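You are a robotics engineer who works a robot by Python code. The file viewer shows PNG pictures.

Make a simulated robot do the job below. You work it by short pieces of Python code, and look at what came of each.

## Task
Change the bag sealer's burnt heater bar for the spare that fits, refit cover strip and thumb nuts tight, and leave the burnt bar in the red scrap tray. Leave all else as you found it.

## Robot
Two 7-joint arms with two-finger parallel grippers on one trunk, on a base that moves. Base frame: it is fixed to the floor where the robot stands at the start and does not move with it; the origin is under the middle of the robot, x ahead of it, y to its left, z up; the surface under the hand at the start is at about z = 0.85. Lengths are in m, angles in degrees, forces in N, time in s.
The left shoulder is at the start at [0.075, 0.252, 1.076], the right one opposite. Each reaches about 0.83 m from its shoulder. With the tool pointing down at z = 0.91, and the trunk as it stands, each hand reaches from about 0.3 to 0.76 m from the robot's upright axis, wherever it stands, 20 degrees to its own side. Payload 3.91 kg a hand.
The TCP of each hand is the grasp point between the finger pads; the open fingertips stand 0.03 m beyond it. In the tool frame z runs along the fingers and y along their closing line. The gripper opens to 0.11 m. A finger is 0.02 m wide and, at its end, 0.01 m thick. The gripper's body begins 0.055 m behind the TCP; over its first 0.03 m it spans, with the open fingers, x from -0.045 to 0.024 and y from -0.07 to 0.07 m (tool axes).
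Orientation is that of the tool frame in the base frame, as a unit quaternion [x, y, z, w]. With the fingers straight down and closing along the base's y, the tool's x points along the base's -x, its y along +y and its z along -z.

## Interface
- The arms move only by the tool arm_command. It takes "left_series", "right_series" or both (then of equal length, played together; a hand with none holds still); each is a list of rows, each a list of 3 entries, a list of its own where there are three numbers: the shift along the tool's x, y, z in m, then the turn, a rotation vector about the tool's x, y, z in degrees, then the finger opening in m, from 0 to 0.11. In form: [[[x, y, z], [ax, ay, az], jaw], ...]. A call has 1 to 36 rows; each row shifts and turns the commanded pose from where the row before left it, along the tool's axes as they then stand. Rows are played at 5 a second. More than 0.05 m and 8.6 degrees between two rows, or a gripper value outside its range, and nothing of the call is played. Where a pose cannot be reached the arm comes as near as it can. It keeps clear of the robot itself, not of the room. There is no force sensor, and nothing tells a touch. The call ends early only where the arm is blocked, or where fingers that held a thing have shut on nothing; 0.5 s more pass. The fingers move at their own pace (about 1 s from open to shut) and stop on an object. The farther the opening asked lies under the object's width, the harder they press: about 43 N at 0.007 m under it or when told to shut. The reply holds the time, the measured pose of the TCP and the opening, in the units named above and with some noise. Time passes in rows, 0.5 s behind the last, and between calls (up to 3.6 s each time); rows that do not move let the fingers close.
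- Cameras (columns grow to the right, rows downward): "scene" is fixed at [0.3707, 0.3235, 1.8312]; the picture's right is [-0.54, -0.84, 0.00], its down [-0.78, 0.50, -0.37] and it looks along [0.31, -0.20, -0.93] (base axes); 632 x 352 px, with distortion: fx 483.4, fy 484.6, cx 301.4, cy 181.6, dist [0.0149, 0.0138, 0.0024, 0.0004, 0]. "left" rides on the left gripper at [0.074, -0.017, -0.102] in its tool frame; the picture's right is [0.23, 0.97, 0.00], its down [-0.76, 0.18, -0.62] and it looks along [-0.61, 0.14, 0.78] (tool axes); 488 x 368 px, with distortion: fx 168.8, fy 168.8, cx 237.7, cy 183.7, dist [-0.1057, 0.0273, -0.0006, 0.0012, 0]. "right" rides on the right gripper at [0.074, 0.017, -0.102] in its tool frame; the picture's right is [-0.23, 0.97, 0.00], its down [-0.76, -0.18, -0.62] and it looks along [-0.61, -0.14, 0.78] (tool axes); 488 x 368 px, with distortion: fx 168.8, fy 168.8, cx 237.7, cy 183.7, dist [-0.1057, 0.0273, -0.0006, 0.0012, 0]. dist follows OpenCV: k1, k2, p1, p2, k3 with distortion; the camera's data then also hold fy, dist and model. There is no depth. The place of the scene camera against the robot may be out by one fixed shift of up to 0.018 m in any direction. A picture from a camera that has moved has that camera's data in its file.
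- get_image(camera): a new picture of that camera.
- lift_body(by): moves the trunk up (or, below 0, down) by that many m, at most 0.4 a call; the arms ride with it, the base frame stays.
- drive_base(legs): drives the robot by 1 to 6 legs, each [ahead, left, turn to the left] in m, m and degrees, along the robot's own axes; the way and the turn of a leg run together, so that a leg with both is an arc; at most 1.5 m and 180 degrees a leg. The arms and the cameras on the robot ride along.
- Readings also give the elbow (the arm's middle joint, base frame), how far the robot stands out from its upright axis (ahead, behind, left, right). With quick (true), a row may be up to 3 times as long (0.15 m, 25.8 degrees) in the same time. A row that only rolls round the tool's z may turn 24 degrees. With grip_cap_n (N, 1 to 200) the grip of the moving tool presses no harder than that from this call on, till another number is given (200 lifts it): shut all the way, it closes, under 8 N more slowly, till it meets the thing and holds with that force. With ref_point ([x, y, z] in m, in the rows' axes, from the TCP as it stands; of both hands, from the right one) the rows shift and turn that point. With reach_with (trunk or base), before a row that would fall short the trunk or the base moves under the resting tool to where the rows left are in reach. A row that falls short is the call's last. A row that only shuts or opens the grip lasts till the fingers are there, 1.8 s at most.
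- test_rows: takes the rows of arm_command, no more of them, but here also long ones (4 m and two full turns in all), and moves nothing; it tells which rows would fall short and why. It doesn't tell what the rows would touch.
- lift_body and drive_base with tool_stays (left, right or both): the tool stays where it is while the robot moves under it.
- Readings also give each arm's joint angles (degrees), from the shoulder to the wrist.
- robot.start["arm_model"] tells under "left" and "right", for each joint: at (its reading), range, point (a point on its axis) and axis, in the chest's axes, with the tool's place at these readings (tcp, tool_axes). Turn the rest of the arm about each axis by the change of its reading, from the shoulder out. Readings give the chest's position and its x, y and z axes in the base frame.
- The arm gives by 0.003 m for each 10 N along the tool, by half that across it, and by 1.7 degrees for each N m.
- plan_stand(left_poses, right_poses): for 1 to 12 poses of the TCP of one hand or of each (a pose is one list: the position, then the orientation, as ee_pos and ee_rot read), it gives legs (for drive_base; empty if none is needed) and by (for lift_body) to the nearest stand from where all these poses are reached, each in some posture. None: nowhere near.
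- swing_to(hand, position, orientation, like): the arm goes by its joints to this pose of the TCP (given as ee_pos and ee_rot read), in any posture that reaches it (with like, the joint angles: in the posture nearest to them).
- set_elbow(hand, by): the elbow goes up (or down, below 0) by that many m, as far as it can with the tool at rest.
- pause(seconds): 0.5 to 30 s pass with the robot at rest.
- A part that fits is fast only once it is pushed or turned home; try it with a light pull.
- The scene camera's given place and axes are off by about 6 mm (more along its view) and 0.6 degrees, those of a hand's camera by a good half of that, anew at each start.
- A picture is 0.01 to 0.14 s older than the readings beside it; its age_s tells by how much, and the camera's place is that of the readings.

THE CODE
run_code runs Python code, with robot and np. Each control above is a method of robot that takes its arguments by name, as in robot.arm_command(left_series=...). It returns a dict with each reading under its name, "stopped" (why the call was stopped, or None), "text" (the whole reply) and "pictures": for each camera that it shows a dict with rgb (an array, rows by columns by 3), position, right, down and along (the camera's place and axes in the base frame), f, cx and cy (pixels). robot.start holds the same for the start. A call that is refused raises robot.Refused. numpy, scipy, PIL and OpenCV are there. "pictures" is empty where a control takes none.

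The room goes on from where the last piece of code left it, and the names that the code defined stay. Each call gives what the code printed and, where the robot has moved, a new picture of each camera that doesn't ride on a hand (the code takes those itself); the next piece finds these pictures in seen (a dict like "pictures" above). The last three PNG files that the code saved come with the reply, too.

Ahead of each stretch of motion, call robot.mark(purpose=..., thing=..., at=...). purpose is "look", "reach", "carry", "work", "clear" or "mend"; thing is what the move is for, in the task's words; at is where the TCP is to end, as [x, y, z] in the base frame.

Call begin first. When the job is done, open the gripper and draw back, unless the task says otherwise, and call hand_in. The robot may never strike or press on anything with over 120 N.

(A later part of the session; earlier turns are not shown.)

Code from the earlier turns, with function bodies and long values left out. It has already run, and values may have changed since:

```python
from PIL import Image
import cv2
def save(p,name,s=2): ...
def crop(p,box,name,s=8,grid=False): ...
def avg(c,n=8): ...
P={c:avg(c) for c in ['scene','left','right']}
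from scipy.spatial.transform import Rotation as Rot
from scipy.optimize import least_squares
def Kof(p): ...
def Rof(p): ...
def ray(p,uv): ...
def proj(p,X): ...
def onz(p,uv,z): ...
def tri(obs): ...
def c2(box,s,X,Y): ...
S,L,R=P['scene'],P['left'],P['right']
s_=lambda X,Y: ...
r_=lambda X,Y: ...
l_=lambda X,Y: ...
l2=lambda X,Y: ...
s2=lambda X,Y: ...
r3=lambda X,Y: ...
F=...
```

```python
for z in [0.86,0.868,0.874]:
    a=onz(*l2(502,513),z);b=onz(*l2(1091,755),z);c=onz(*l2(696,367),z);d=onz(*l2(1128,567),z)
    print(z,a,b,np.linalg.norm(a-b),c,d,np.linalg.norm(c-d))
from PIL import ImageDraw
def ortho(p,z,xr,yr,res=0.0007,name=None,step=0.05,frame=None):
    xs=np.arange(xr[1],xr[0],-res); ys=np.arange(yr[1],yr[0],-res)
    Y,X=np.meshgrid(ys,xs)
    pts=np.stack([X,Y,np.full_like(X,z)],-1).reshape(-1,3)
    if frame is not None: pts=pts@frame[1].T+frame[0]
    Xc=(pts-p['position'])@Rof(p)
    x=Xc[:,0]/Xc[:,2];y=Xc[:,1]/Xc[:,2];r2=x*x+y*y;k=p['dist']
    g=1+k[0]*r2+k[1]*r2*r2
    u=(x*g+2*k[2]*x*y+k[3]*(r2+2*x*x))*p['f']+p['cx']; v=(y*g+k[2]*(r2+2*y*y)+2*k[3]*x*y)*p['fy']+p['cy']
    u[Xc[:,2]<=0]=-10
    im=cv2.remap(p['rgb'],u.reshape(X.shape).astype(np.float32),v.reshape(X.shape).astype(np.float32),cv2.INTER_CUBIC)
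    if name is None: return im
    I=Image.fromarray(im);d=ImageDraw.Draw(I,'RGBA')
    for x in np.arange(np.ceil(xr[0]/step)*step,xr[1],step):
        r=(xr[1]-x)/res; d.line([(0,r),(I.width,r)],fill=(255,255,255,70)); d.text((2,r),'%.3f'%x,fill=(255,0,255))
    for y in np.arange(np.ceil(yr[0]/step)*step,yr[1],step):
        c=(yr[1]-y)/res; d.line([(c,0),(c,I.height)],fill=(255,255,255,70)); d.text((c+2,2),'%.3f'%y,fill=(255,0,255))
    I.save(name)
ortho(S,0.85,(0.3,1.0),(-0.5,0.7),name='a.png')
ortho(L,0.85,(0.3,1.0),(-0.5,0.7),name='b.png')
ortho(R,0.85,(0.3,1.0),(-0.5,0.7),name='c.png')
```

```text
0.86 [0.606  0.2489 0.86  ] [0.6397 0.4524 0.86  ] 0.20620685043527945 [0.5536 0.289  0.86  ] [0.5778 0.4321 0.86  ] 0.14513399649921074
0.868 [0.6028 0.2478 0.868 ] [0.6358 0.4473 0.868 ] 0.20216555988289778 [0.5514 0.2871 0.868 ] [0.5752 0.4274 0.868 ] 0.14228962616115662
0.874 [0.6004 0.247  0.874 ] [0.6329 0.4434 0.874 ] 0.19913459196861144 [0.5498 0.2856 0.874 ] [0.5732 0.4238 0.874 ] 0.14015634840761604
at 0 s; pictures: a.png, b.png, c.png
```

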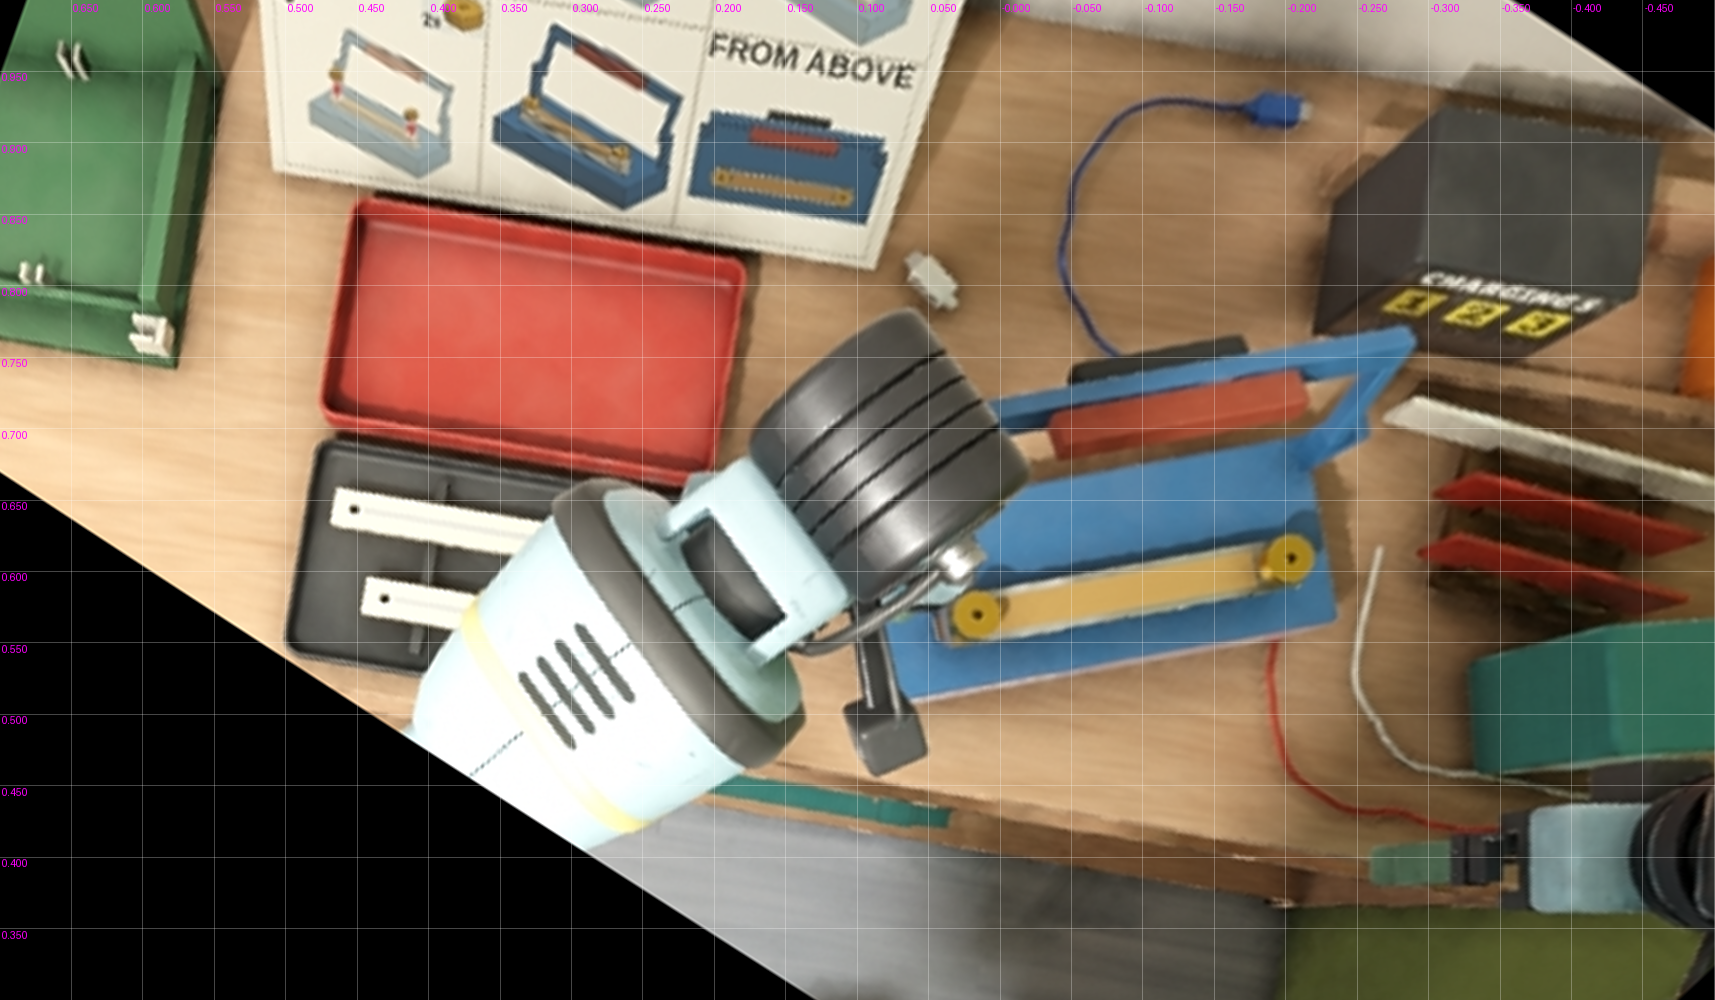

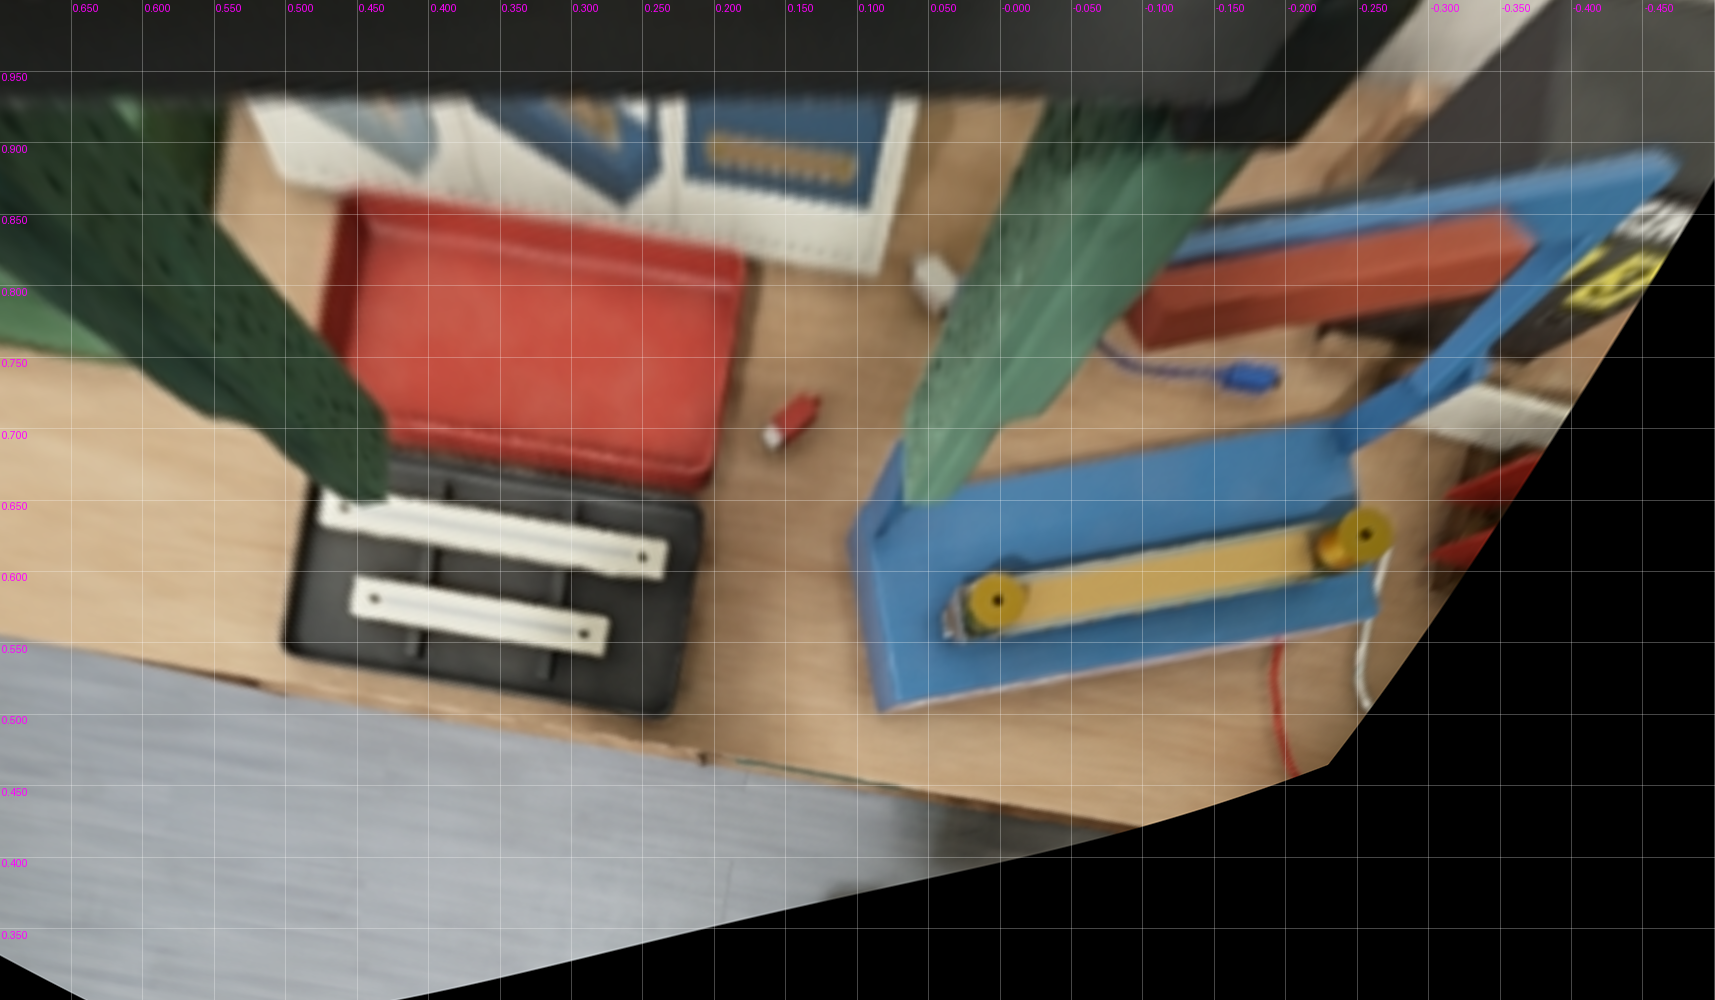

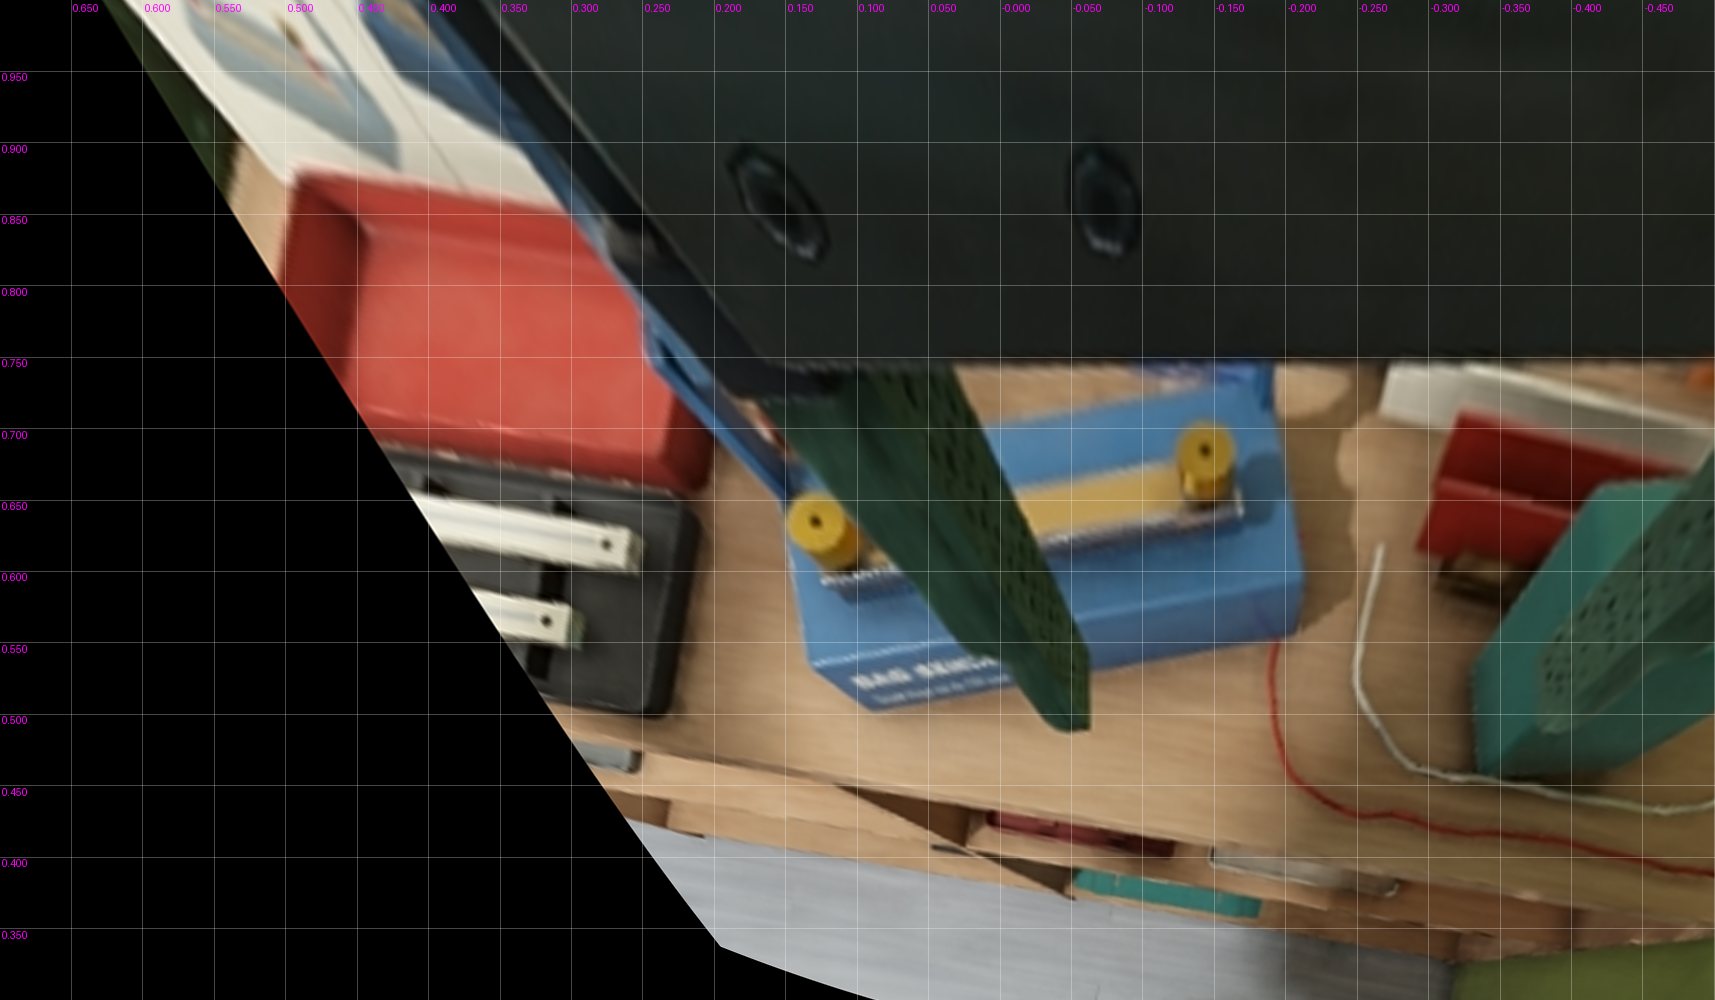

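```python
nR=np.array([0.583,-0.1511,0.9475]); nL=np.array([0.5472,0.0463,0.9476])
O=(nR+nL)/2; O[2]=0; U=(nL-nR);U[2]=0;U/=np.linalg.norm(U); V=np.array([U[1],-U[0],0]); Z=np.array([0,0,1.])
RS=np.array([V,U,Z]).T
loc=lambda X:(X-O)@RS
print(np.degrees(np.arctan2(V[1],V[0])))
G={'padTFR':[s_(688,297),l_(228,820)],'padTBR':[s_(612,250),l_(315,883)],'padTFL':[s_(275,660),l_(838,845)],'padBFL':[s_(275,688),l_(870,790)],'padBFR':[s_(690,325),l_(265,768)],
'armTF':[s_(802,72),l_(22,880)],'armTB':[s_(762,50),l_(75,912)],'baseBR':[s_(800,410),l_(410,530)]}
for k,o in G.items():
    X,e=tri(o);print(k,loc(X),e)
for k in ['baseFR','baseFL']: print(k,loc(tri(F[k])[0]))
ims=[ortho(p,0.9475,(-0.06,0.05),(-0.16,0.16),res=0.0002,frame=(O,RS)) for p in (S,L,R)]
Image.fromarray(np.vstack(ims)).save('a.png')
crop(P['scene'],(500,70,632,260),'b.png',7,True)
```

```text
10.27930220852663
padTFR [ 0.0707 -0.0689  1.0465] [array([0.2, 0. ]), array([0.2, 0.1])]
padTBR [ 0.0921 -0.0699  1.0399] [array([0.8, 0.2]), array([0.9, 0.6])]
padTFL [0.0708 0.0688 1.0479] [array([0.3, 0. ]), array([0.3, 0.2])]
padBFL [0.0705 0.0646 1.0275] [array([0.6, 0. ]), array([0.6, 0.4])]
padBFR [ 0.0683 -0.0736  1.0306] [array([0.7, 0.2]), array([0.8, 0.6])]
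armTF [ 0.0958 -0.1411  1.0375] [array([0.3, 0.1]), array([0.4, 0.2])]
armTB [ 0.1066 -0.1405  1.0354] [array([0.6, 0.2]), array([0.8, 0.5])]
baseBR [ 0.0621 -0.1523  0.9013] [array([0.2, 0.1]), array([0.2, 0.2])]
baseFR [-0.0372 -0.1494  0.902 ]
baseFL [-0.0392  0.148   0.9043]
at 0 s; pictures: a.png, b.png
```

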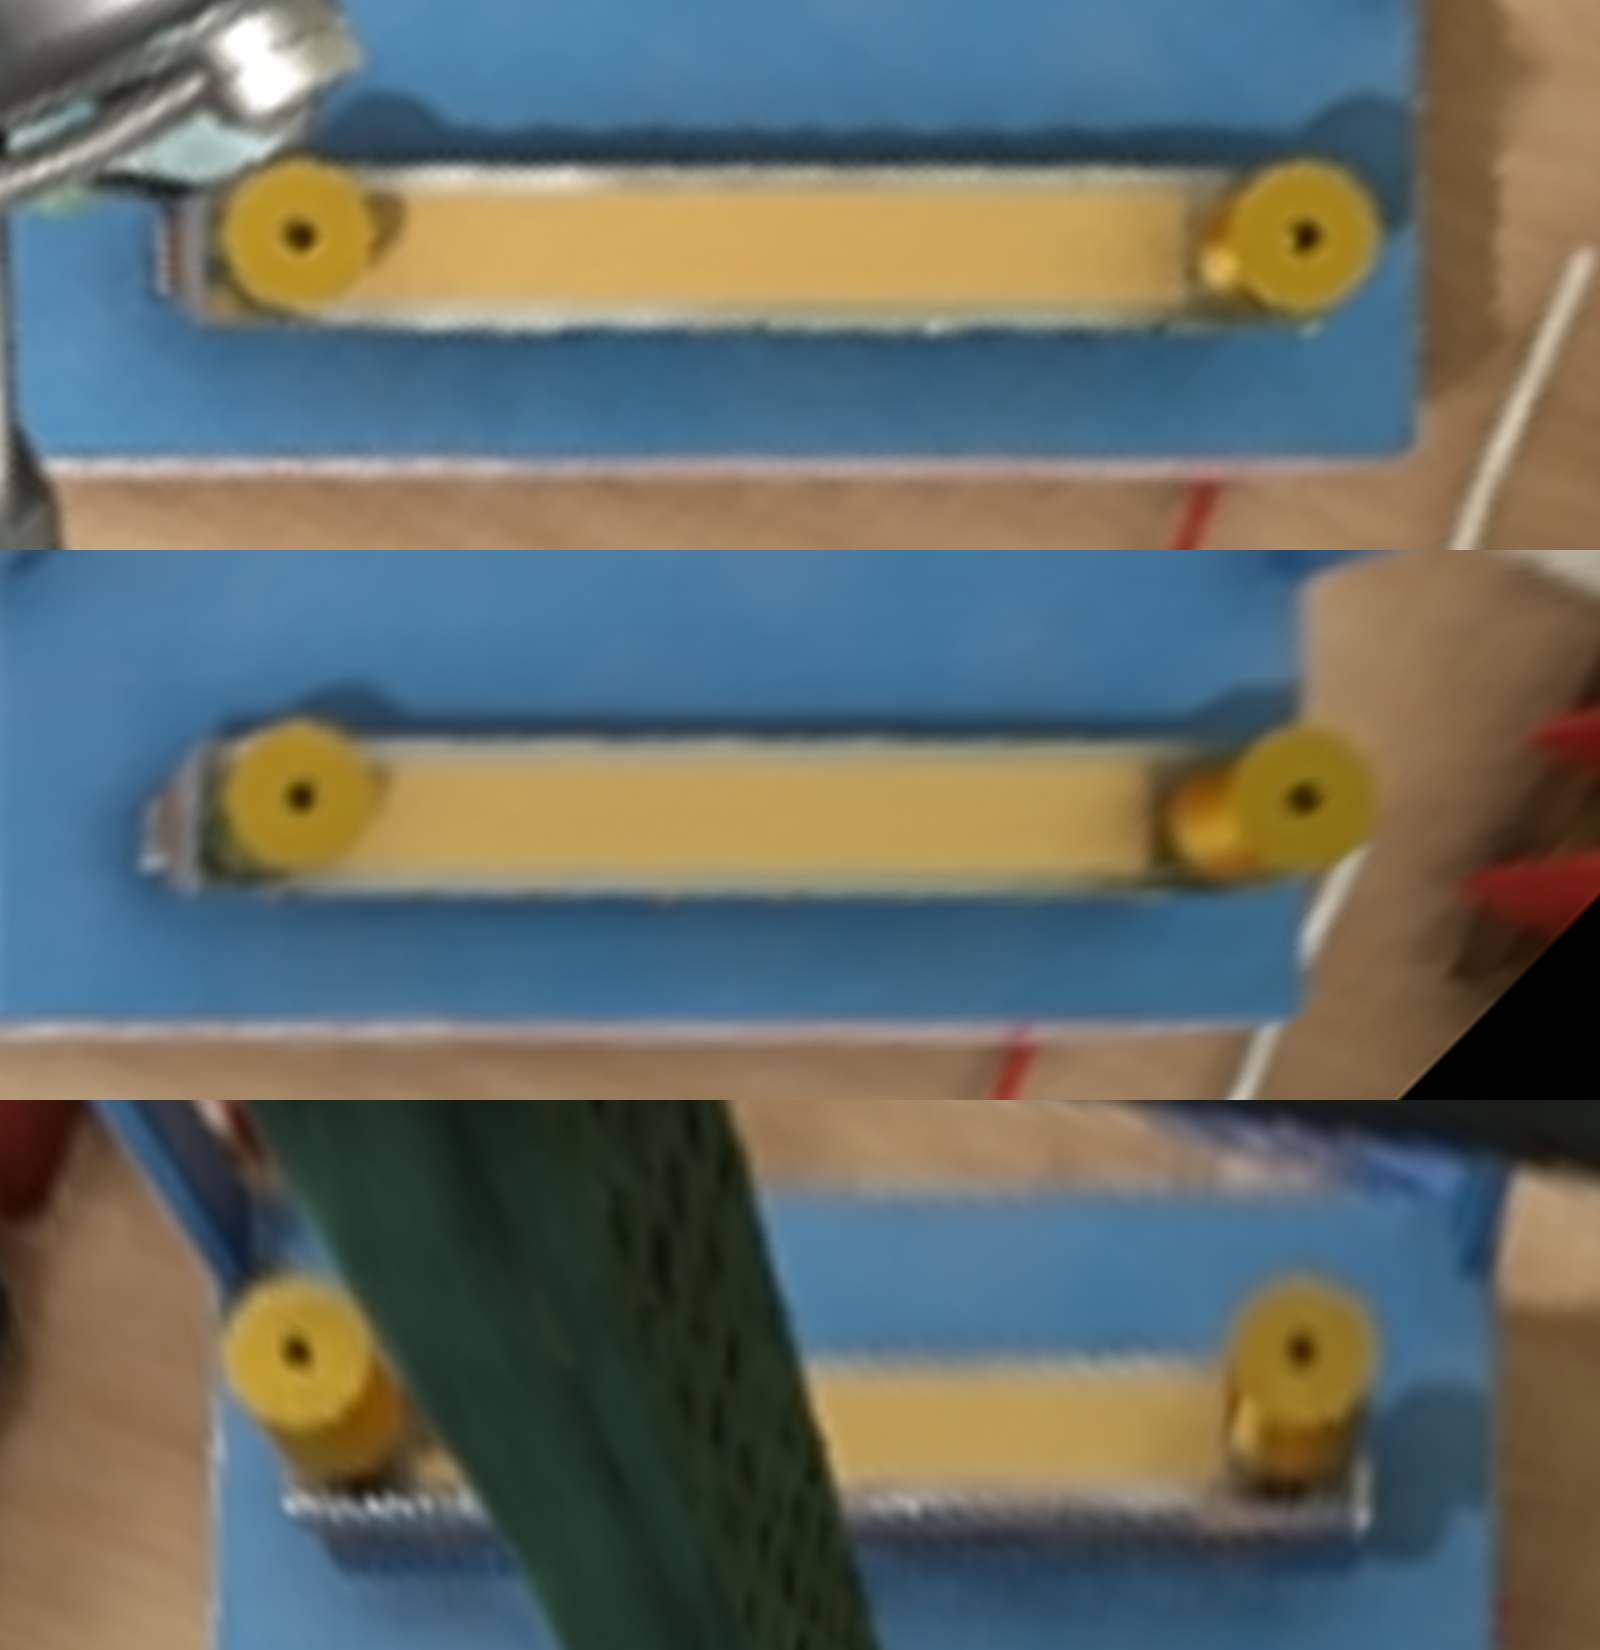

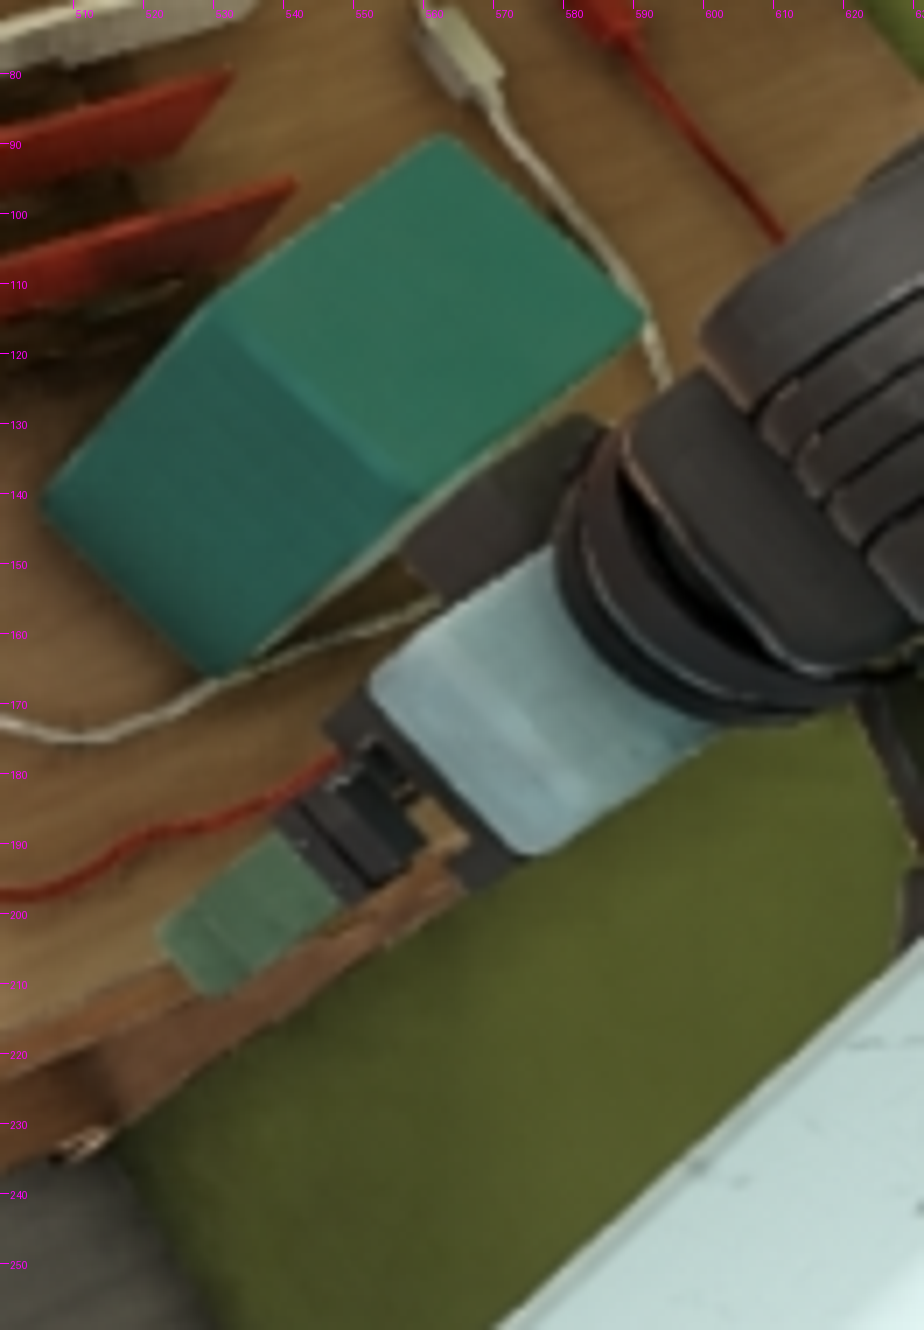

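```python
st=robot.start
def pose(r,h): return np.array(r[h+'_ee_pos'],float),Rot.from_quat(r[h+'_ee_rot']).as_matrix()
tp,tR=pose(st,'left')
def tool_on_x(p,tp,tR,uv,x):
    o,d=ray(p,uv);o=(o-tp)@tR;d=d@tR;return o+d*(x-o[0])/d[0]
for n,uv in dict(a=(235,735),b=(1165,828),c=(325,590),d=(1090,705),e=(200,680),f=(0,980),g=(1365,1100),h=(205,765)).items():
    print(n,tool_on_x(L,tp,tR,c2((0,0),3,*uv),0.024))
r=robot.get_image(camera='left'); print(r['text']); print(r.keys()); print(r['left_ee_pos'])
AM=st['arm_model']
def fk(h,q):
    m=AM[h];Rr=np.eye(3);t=np.zeros(3);pts=[]
    for i in range(7):
        a=np.array(m['axis'][i]);a/=np.linalg.norm(a);p=np.array(m['point'][i]);pts.append(Rr@p+t)
        Ri=Rot.from_rotvec(a*np.radians(q[i]-m['at'][i])).as_matrix()
        t=t+Rr@(p-Ri@p);Rr=Rr@Ri
    return Rr@np.array(m['tcp'])+t,Rr@np.array(m['tool_axes']).T,pts
def Rdown(yaw): return Rot.from_euler('z',yaw,degrees=True).as_matrix()@np.diag([-1.,1,-1])
def ik(h,p,Rw,q0,r):
    C=np.array(r['chest axes']).T;c=np.array(r['chest position']);m=AM[h];lo,hi=np.array(m['range']).T
    def f(q):
        a,b,_=fk(h,q);return np.r_[(C@a+c-p)*1000,np.degrees(Rot.from_matrix(Rw.T@C@b).as_rotvec())*5,(q-q0)*0.002]
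    s=least_squares(f,np.clip(q0,lo+.01,hi-.01),bounds=(lo,hi));return s.x,np.linalg.norm(s.fun[:6])
for h,n in (('left',nL),('right',nR)):
    for yaw in (-80,10,100):
        print(h,yaw,ik(h,n+[0,0,0.02],Rdown(yaw),np.array(st[h+'_joint angles']),st))
```

```text
a [ 0.024  -0.0518 -0.0775]
b [ 0.024   0.0536 -0.0765]
c [ 0.024  -0.0543 -0.058 ]
d [ 0.024   0.0542 -0.0578]
e [ 0.024  -0.0587 -0.0726]
f [ 0.024  -0.0524 -0.0941]
g [ 0.024   0.0536 -0.0979]
h [ 0.024  -0.0522 -0.0806]
taken
dict_keys(['stopped', 'text', 'taken', 'pictures'])
Traceback (most recent call last):
  File "code7", line 9, in <module>
    r=robot.get_image(camera='left'); print(r['text']); print(r.keys()); print(r['left_ee_pos'])
                                                                               ~^^^^^^^^^^^^^^^
KeyError: 'left_ee_pos'
at 0 s; pictures: none, as the robot has not moved
```

```python
AM=st['arm_model']
def fk(h,q):
    m=AM[h];Rr=np.eye(3);t=np.zeros(3);pts=[]
    for i in range(7):
        a=np.array(m['axis'][i]);a/=np.linalg.norm(a);p=np.array(m['point'][i]);pts.append(Rr@p+t)
        Ri=Rot.from_rotvec(a*np.radians(q[i]-m['at'][i])).as_matrix()
        t=t+Rr@(p-Ri@p);Rr=Rr@Ri
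    return Rr@np.array(m['tcp'])+t,Rr@np.array(m['tool_axes']).T,pts
def Rdown(yaw): return Rot.from_euler('z',yaw,degrees=True).as_matrix()@np.diag([-1.,1,-1])
def ik(h,p,Rw,q0,r):
    C=np.array(r['chest axes']).T;c=np.array(r['chest position']);m=AM[h];lo,hi=np.array(m['range']).T
    def f(q):
        a,b,_=fk(h,q);return np.r_[(C@a+c-p)*1000,np.degrees(Rot.from_matrix(Rw.T@C@b).as_rotvec())*5,(q-q0)*0.002]
    s=least_squares(f,np.clip(q0,lo+.01,hi-.01),bounds=(lo,hi));return s.x.round(1),round(np.linalg.norm(s.fun[:6]),2)
for h,n in (('left',nL),('right',nR)):
    for yaw in (-110,-80,-40,10,60,100,150):
        print(h,yaw,ik(h,n+[0,0,0.02],Rdown(yaw),np.array(st[h+'_joint angles']),st))
print(ik('left',np.array([0.755,0.33,0.89]),Rdown(-9.5),np.array(st['left_joint angles']),st))
print(ik('left',np.array([0.617,0.345,0.89]),Rdown(-9.5),np.array(st['left_joint angles']),st))
print(r['taken'])
import inspect
print([x for x in dir(robot) if not x.startswith('_')])
print(repr(L['position']), st['left_ee_pos'], st['left_ee_rot'])
ps=[robot.get_image(camera='left')['pictures']['left'] for i in range(4)]
for p in ps: print(p['position'],p['along'],p['right'])
```

```text
left -110 (array([ 170. ,    1.2, -145.3,  118.1,  -95. ,   23.9, -172. ]), np.float64(162.42))
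left -80 (array([ 125.1,   17.9,  -81.4,   96.2,  -90. ,   99. , -172. ]), np.float64(71.45))
left -40 (array([ 130.4,   16.2,  -88.8,   82.4,  -81.9,   94.8, -153.4]), np.float64(0.0))
left 10 (array([ 131.8,   16.2,  -90.8,   82.4,  -80.4,   93.4, -103.6]), np.float64(0.0))
left 60 (array([133.8,  16.2, -93.7,  82.4, -78.2,  91.4, -54. ]), np.float64(0.0))
left 100 (array([136.2,  15.9, -97.2,  82.4, -75.5,  88.9, -14.6]), np.float64(0.0))
left 150 (array([ 141.5,   14.9, -104.9,   82.4,  -69.4,   83.6,   33.7]), np.float64(0.0))
right -110 (array([125. ,  27.3, -81.3,  81.3, -88.4, 100.7, -15.5]), np.float64(0.0))
right -80 (array([124.8,  27.2, -81. ,  81.3, -88.5, 100.9, -45.5]), np.float64(0.0))
right -40 (array([124.7,  27.2, -80.8,  81.3, -88.7, 101. , -85.5]), np.float64(0.0))
right 10 (array([ 124.5,   27.2,  -80.5,   81.3,  -88.9,  101.2, -135.5]), np.float64(0.0))
right 60 (array([ 124.5,   29. ,  -80.8,   90.7,  -90. ,  100.2, -172. ]), np.float64(45.91))
right 100 (array([ 168.8,   13.5, -147. ,  118.8,  -95.2,   33.7, -172. ]), np.float64(167.95))
right 150 (array([ 170. ,    7.3, -147. ,  127. , -134. ,   25.1, -172. ]), np.float64(239.35))
(array([ 122.7,   23.1,  -93.4,   36.6,  -90. ,   84.5, -172. ]), np.float64(53.5))
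(array([ 124.7,   44.7,  -94.9,   72.9,  -87. ,   88.2, -161.4]), np.float64(0.0))

['Refused', 'start']
array([0.4428, 0.1914, 1.2682]) [0.5164, 0.2083, 1.1676] [-0.001, 1.0, 0.0, 0.0]
[0.4428 0.1914 1.2682] [ 0.6075  0.1412 -0.7816] [-0.2272  0.9738 -0.0008]
[0.4428 0.1914 1.2682] [ 0.6075  0.1412 -0.7816] [-0.2272  0.9738 -0.0008]
[0.4428 0.1914 1.2682] [ 0.6075  0.1412 -0.7816] [-0.2272  0.9738 -0.0008]
[0.4428 0.1914 1.2682] [ 0.6075  0.1412 -0.7816] [-0.2272  0.9738 -0.0008]
at 0 s; pictures: none, as the robot has not moved
```

```python
from scipy.interpolate import PchipInterpolator
last=dict(st); LOG=[]
YS=10.28
yawc={'left':0.0,'right':0.0}
jawc={'left':0.11,'right':0.11}
def yaw_of(Rm,near=0):
    y=np.degrees(np.arctan2(-Rm[0,1]-Rm[1,0],Rm[1,1]-Rm[0,0])); return y+360*np.round((near-y)/360)
CMD={h:pose(st,h) for h in ('left','right')}
def sync(h): CMD[h]=pose(last,h); yawc[h]=yaw_of(CMD[h][1],yawc[h])
def rows_from(h,poses):
    p,Rm=CMD[h];rows=[]
    for q,y,j in poses:
        Rn=Rdown(y)
        rows.append([[float(x) for x in Rm.T@(q-p)],[float(x) for x in np.degrees(Rot.from_matrix(Rm.T@Rn).as_rotvec())],float(np.clip(j,0,0.11))]);p,Rm=q,Rn
    return rows
def path(h,wps,v=0.04,w=8.0,nmin=2,ease=True):
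    """wps: list of (pos,yaw,jaw); smooth path through them"""
    A=np.array([np.r_[CMD[h][0],yawc[h],jawc[h]]]+[np.r_[p,y,j] for p,y,j in wps])
    cost=lambda D:np.maximum(np.linalg.norm(D[:,:3],axis=1)/v,np.abs(D[:,3])/w)+1e-6
    s=np.r_[0,np.cumsum(cost(np.diff(A,axis=0)))]
    B=PchipInterpolator(s,A)(np.linspace(0,s[-1],600))
    s=np.r_[0,np.cumsum(cost(np.diff(B,axis=0)))]
    n=max(nmin,int(np.ceil(s[-1]+(1.6 if ease else 0))))
    sp=np.ones(n)
    if ease and n>=4: sp[0]=.55;sp[-1]=.35;sp[-2]=.7
    t=np.cumsum(sp)/sp.sum()*s[-1]
    Q=np.array([np.interp(t,s,B[:,i]) for i in range(5)]).T
    return [(q[:3],q[3],q[4]) for q in Q]
def report(r,hs):
    for h in hs:
        p,Rm=pose(r,h)
        print(h,'t',r['time'],'pos',p,'err mm',((p-CMD[h][0])*1000).round(1),'yaw %.1f (cmd %.1f)'%(yaw_of(Rm,yawc[h]),yawc[h]),'tilt',np.degrees(Rm[:2,2]).round(2),'gap',r[h+'_finger_gap'],'q',r[h+'_joint angles'])
    if r['stopped']: print('STOPPED',r['stopped'])
def play(left=None,right=None,**kw):
    global last
    D={h:list(x) for h,x in (('left',left),('right',right)) if x}
    n=max(len(x) for x in D.values())
    for h in D: D[h]+= [D[h][-1]]*(n-len(D[h]))
    for i in range(0,n,36):
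        r=robot.arm_command(**{h+'_series':rows_from(h,x[i:i+36]) for h,x in D.items()},**kw); last=r; LOG.append(r)
        for h,x in D.items():
            q,y,j=x[i:i+36][-1];CMD[h]=(np.array(q),Rdown(y));yawc[h]=y;jawc[h]=j
        if r['stopped']: break
    report(r,D.keys());return r
SH={}
def snap(tag,cams=('left',),n=4):
    for c in cams:
        p=avg(c,n)
        if c!='scene': p['tp'],p['tR']=pose(last,c); p['gap']=last[c+'_finger_gap']
        p['cam']=c;SH[tag+c[0]]=p
    return SH[tag+cams[0][0]]
snap('s0',('left','right','scene'))
hov=np.r_[nL[:2],1.07]
robot.mark(purpose='reach',thing='left thumb nut',at=[float(nL[0]),float(nL[1]),0.967])
r=play(left=path('left',[(hov+[-0.003,0.015,0],-35,0.06)]))
print(r['text']);print(r['pictures'].keys())
snap('s1',('left','right','scene'));save(SH['s1l'],'a.png',3);save(SH['s1r'],'b.png',3)
```

```text
left t 1.9 pos [0.5438 0.0625 1.0696] err mm [-0.4  1.2 -0.4] yaw -35.0 (cmd -35.0) tilt [-0.04  0.25] gap 0.0601 q [140.4, 16.0, -85.9, 77.1, -74.1, 103.1, -151.5]
time: 1.9
left_ee_pos: [0.5438, 0.0625, 1.0696]
left_ee_rot: [0.301, 0.954, 0.002, -0.001]
left_finger_gap: 0.0601
left_joint angles: [140.4, 16.0, -85.9, 77.1, -74.1, 103.1, -151.5]
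left_elbow: [0.3863, 0.3143, 1.1823]
right_ee_pos: [0.3877, -0.1899, 1.1035]
right_ee_rot: [0.0, 1.0, 0.001, 0.0]
right_finger_gap: 0.11
right_joint angles: [135.1, 42.2, -64.2, 116.8, -63.1, 115.2, -97.0]
right_elbow: [0.3304, -0.457, 1.1481]
left joints allow a turn about the tool's z of: [20.0, -340.0]
trunk travel left (down, up): [-0.339, 0.175]
robot x, y, heading: [0.0001, -0.0019, -0.0]
stands out: [0.595, 0.309, 0.383, 0.53]
chest position: [0.0583, 0.0002, 1.0855]
chest axes: [[0.853, 0.0, -0.5219], [0.0, 1.0, 0.0], [0.5219, 0.0, 0.853]]
dict_keys([])
at 2 s; pictures: scene, a.png, b.png
```

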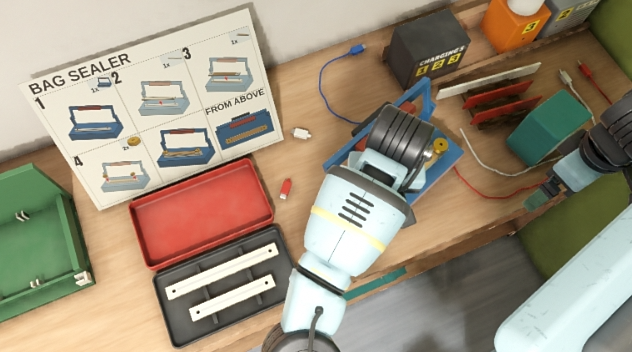

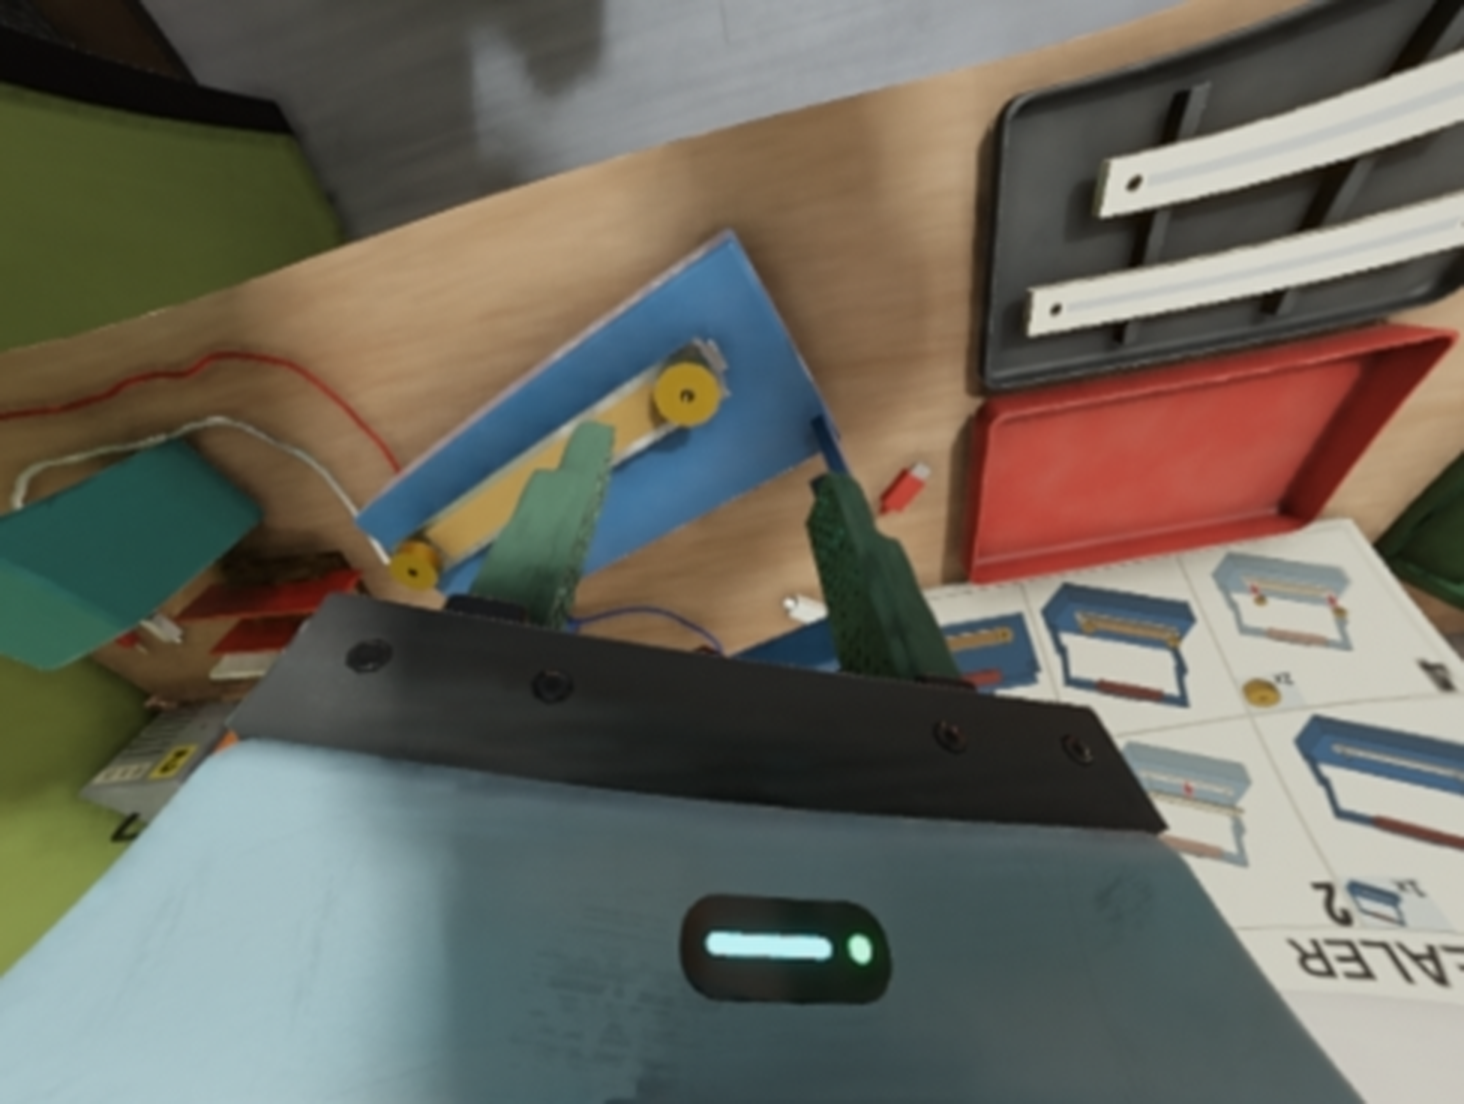

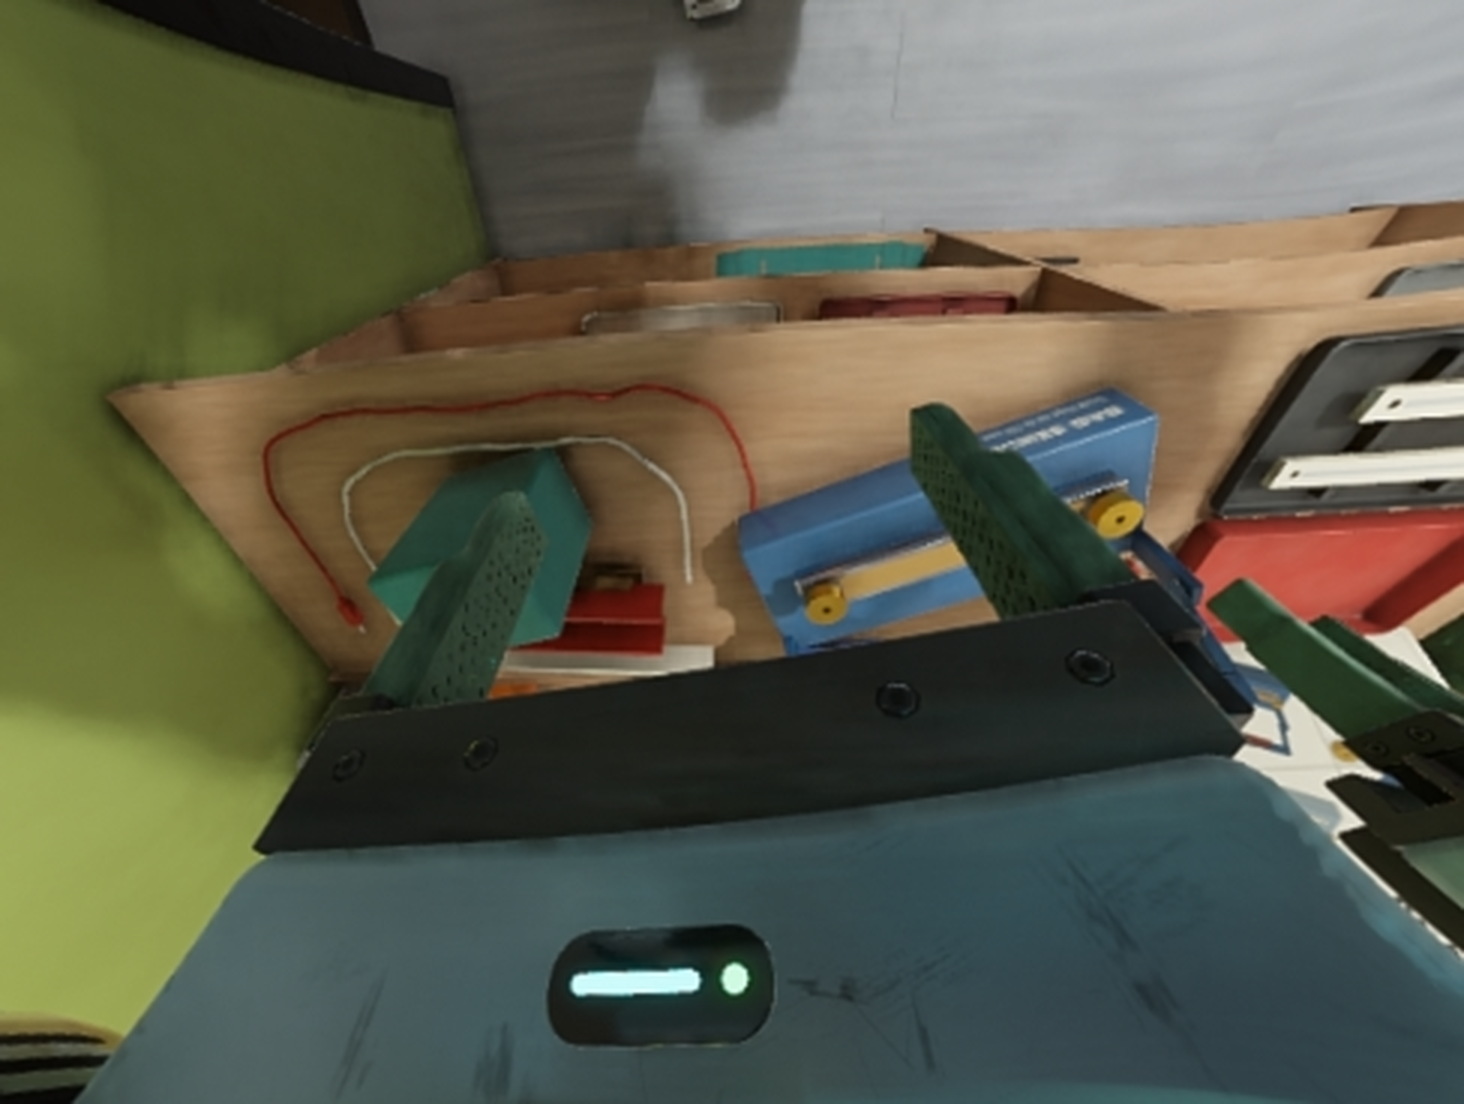

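```python
p=avg('left',2); print(p['position'],SH['s1l']['position'],p['along'],SH['s1l']['along'])
snap('s1',('left','right','scene'))
r=play(left=path('left',[(np.r_[nL[:2],0.992],-52,0.05)],v=0.03))
```

```text
[0.4726 0.0908 1.1713] [0.4726 0.0908 1.1713] [ 0.5768 -0.2302 -0.7837] [ 0.5768 -0.2302 -0.7837]
left t 3.4 pos [0.546  0.0462 0.9929] err mm [-1.2 -0.1  0.9] yaw -52.2 (cmd -52.0) tilt [-0.31 -0.1 ] gap 0.0499 q [133.1, 15.6, -88.6, 80.8, -79.3, 96.3, -166.3]
at 3 s; pictures: scene
```

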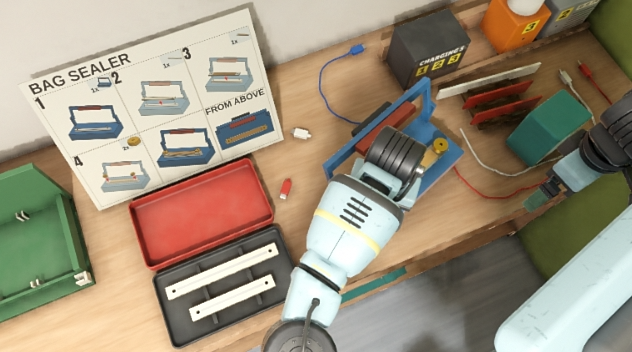

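```python
snap('s2',('left','right','scene'));save(SH['s2l'],'a.png',3);save(SH['s2r'],'b.png',3);crop(SH['s2l'],(170,90,310,210),'c.png',10,True)
for k in SH:
    if k[-1]!='s':
        p=SH[k];print(k,(p['position']-p['tp'])@p['tR'],(p['tR'].T@Rof(p)).T.ravel())
```

```text
s0l [ 0.0736 -0.0168 -0.1006] [ 0.2253  0.9743  0.0008 -0.7614  0.1766 -0.6237 -0.6078  0.1399  0.7816]
s0r [ 0.0731  0.019  -0.1006] [-0.2267  0.974   0.002  -0.7625 -0.1762 -0.6226 -0.606  -0.1427  0.7826]
s1l [ 0.0749 -0.0174 -0.1015] [ 0.2265  0.974   0.0015 -0.7618  0.1781 -0.6229 -0.607   0.14    0.7823]
s1r [ 0.0732  0.0189 -0.1006] [-0.2266  0.974   0.0021 -0.7625 -0.176  -0.6226 -0.6061 -0.1427  0.7825]
s2l [ 0.0733 -0.0161 -0.1002] [ 0.2274  0.9738 -0.0012 -0.7612  0.177  -0.6238 -0.6073  0.1428  0.7816]
s2r [ 0.0732  0.019  -0.1005] [-0.2268  0.9739  0.002  -0.7624 -0.1763 -0.6227 -0.6061 -0.1427  0.7825]
at 3 s; pictures: a.png, b.png, c.png
```

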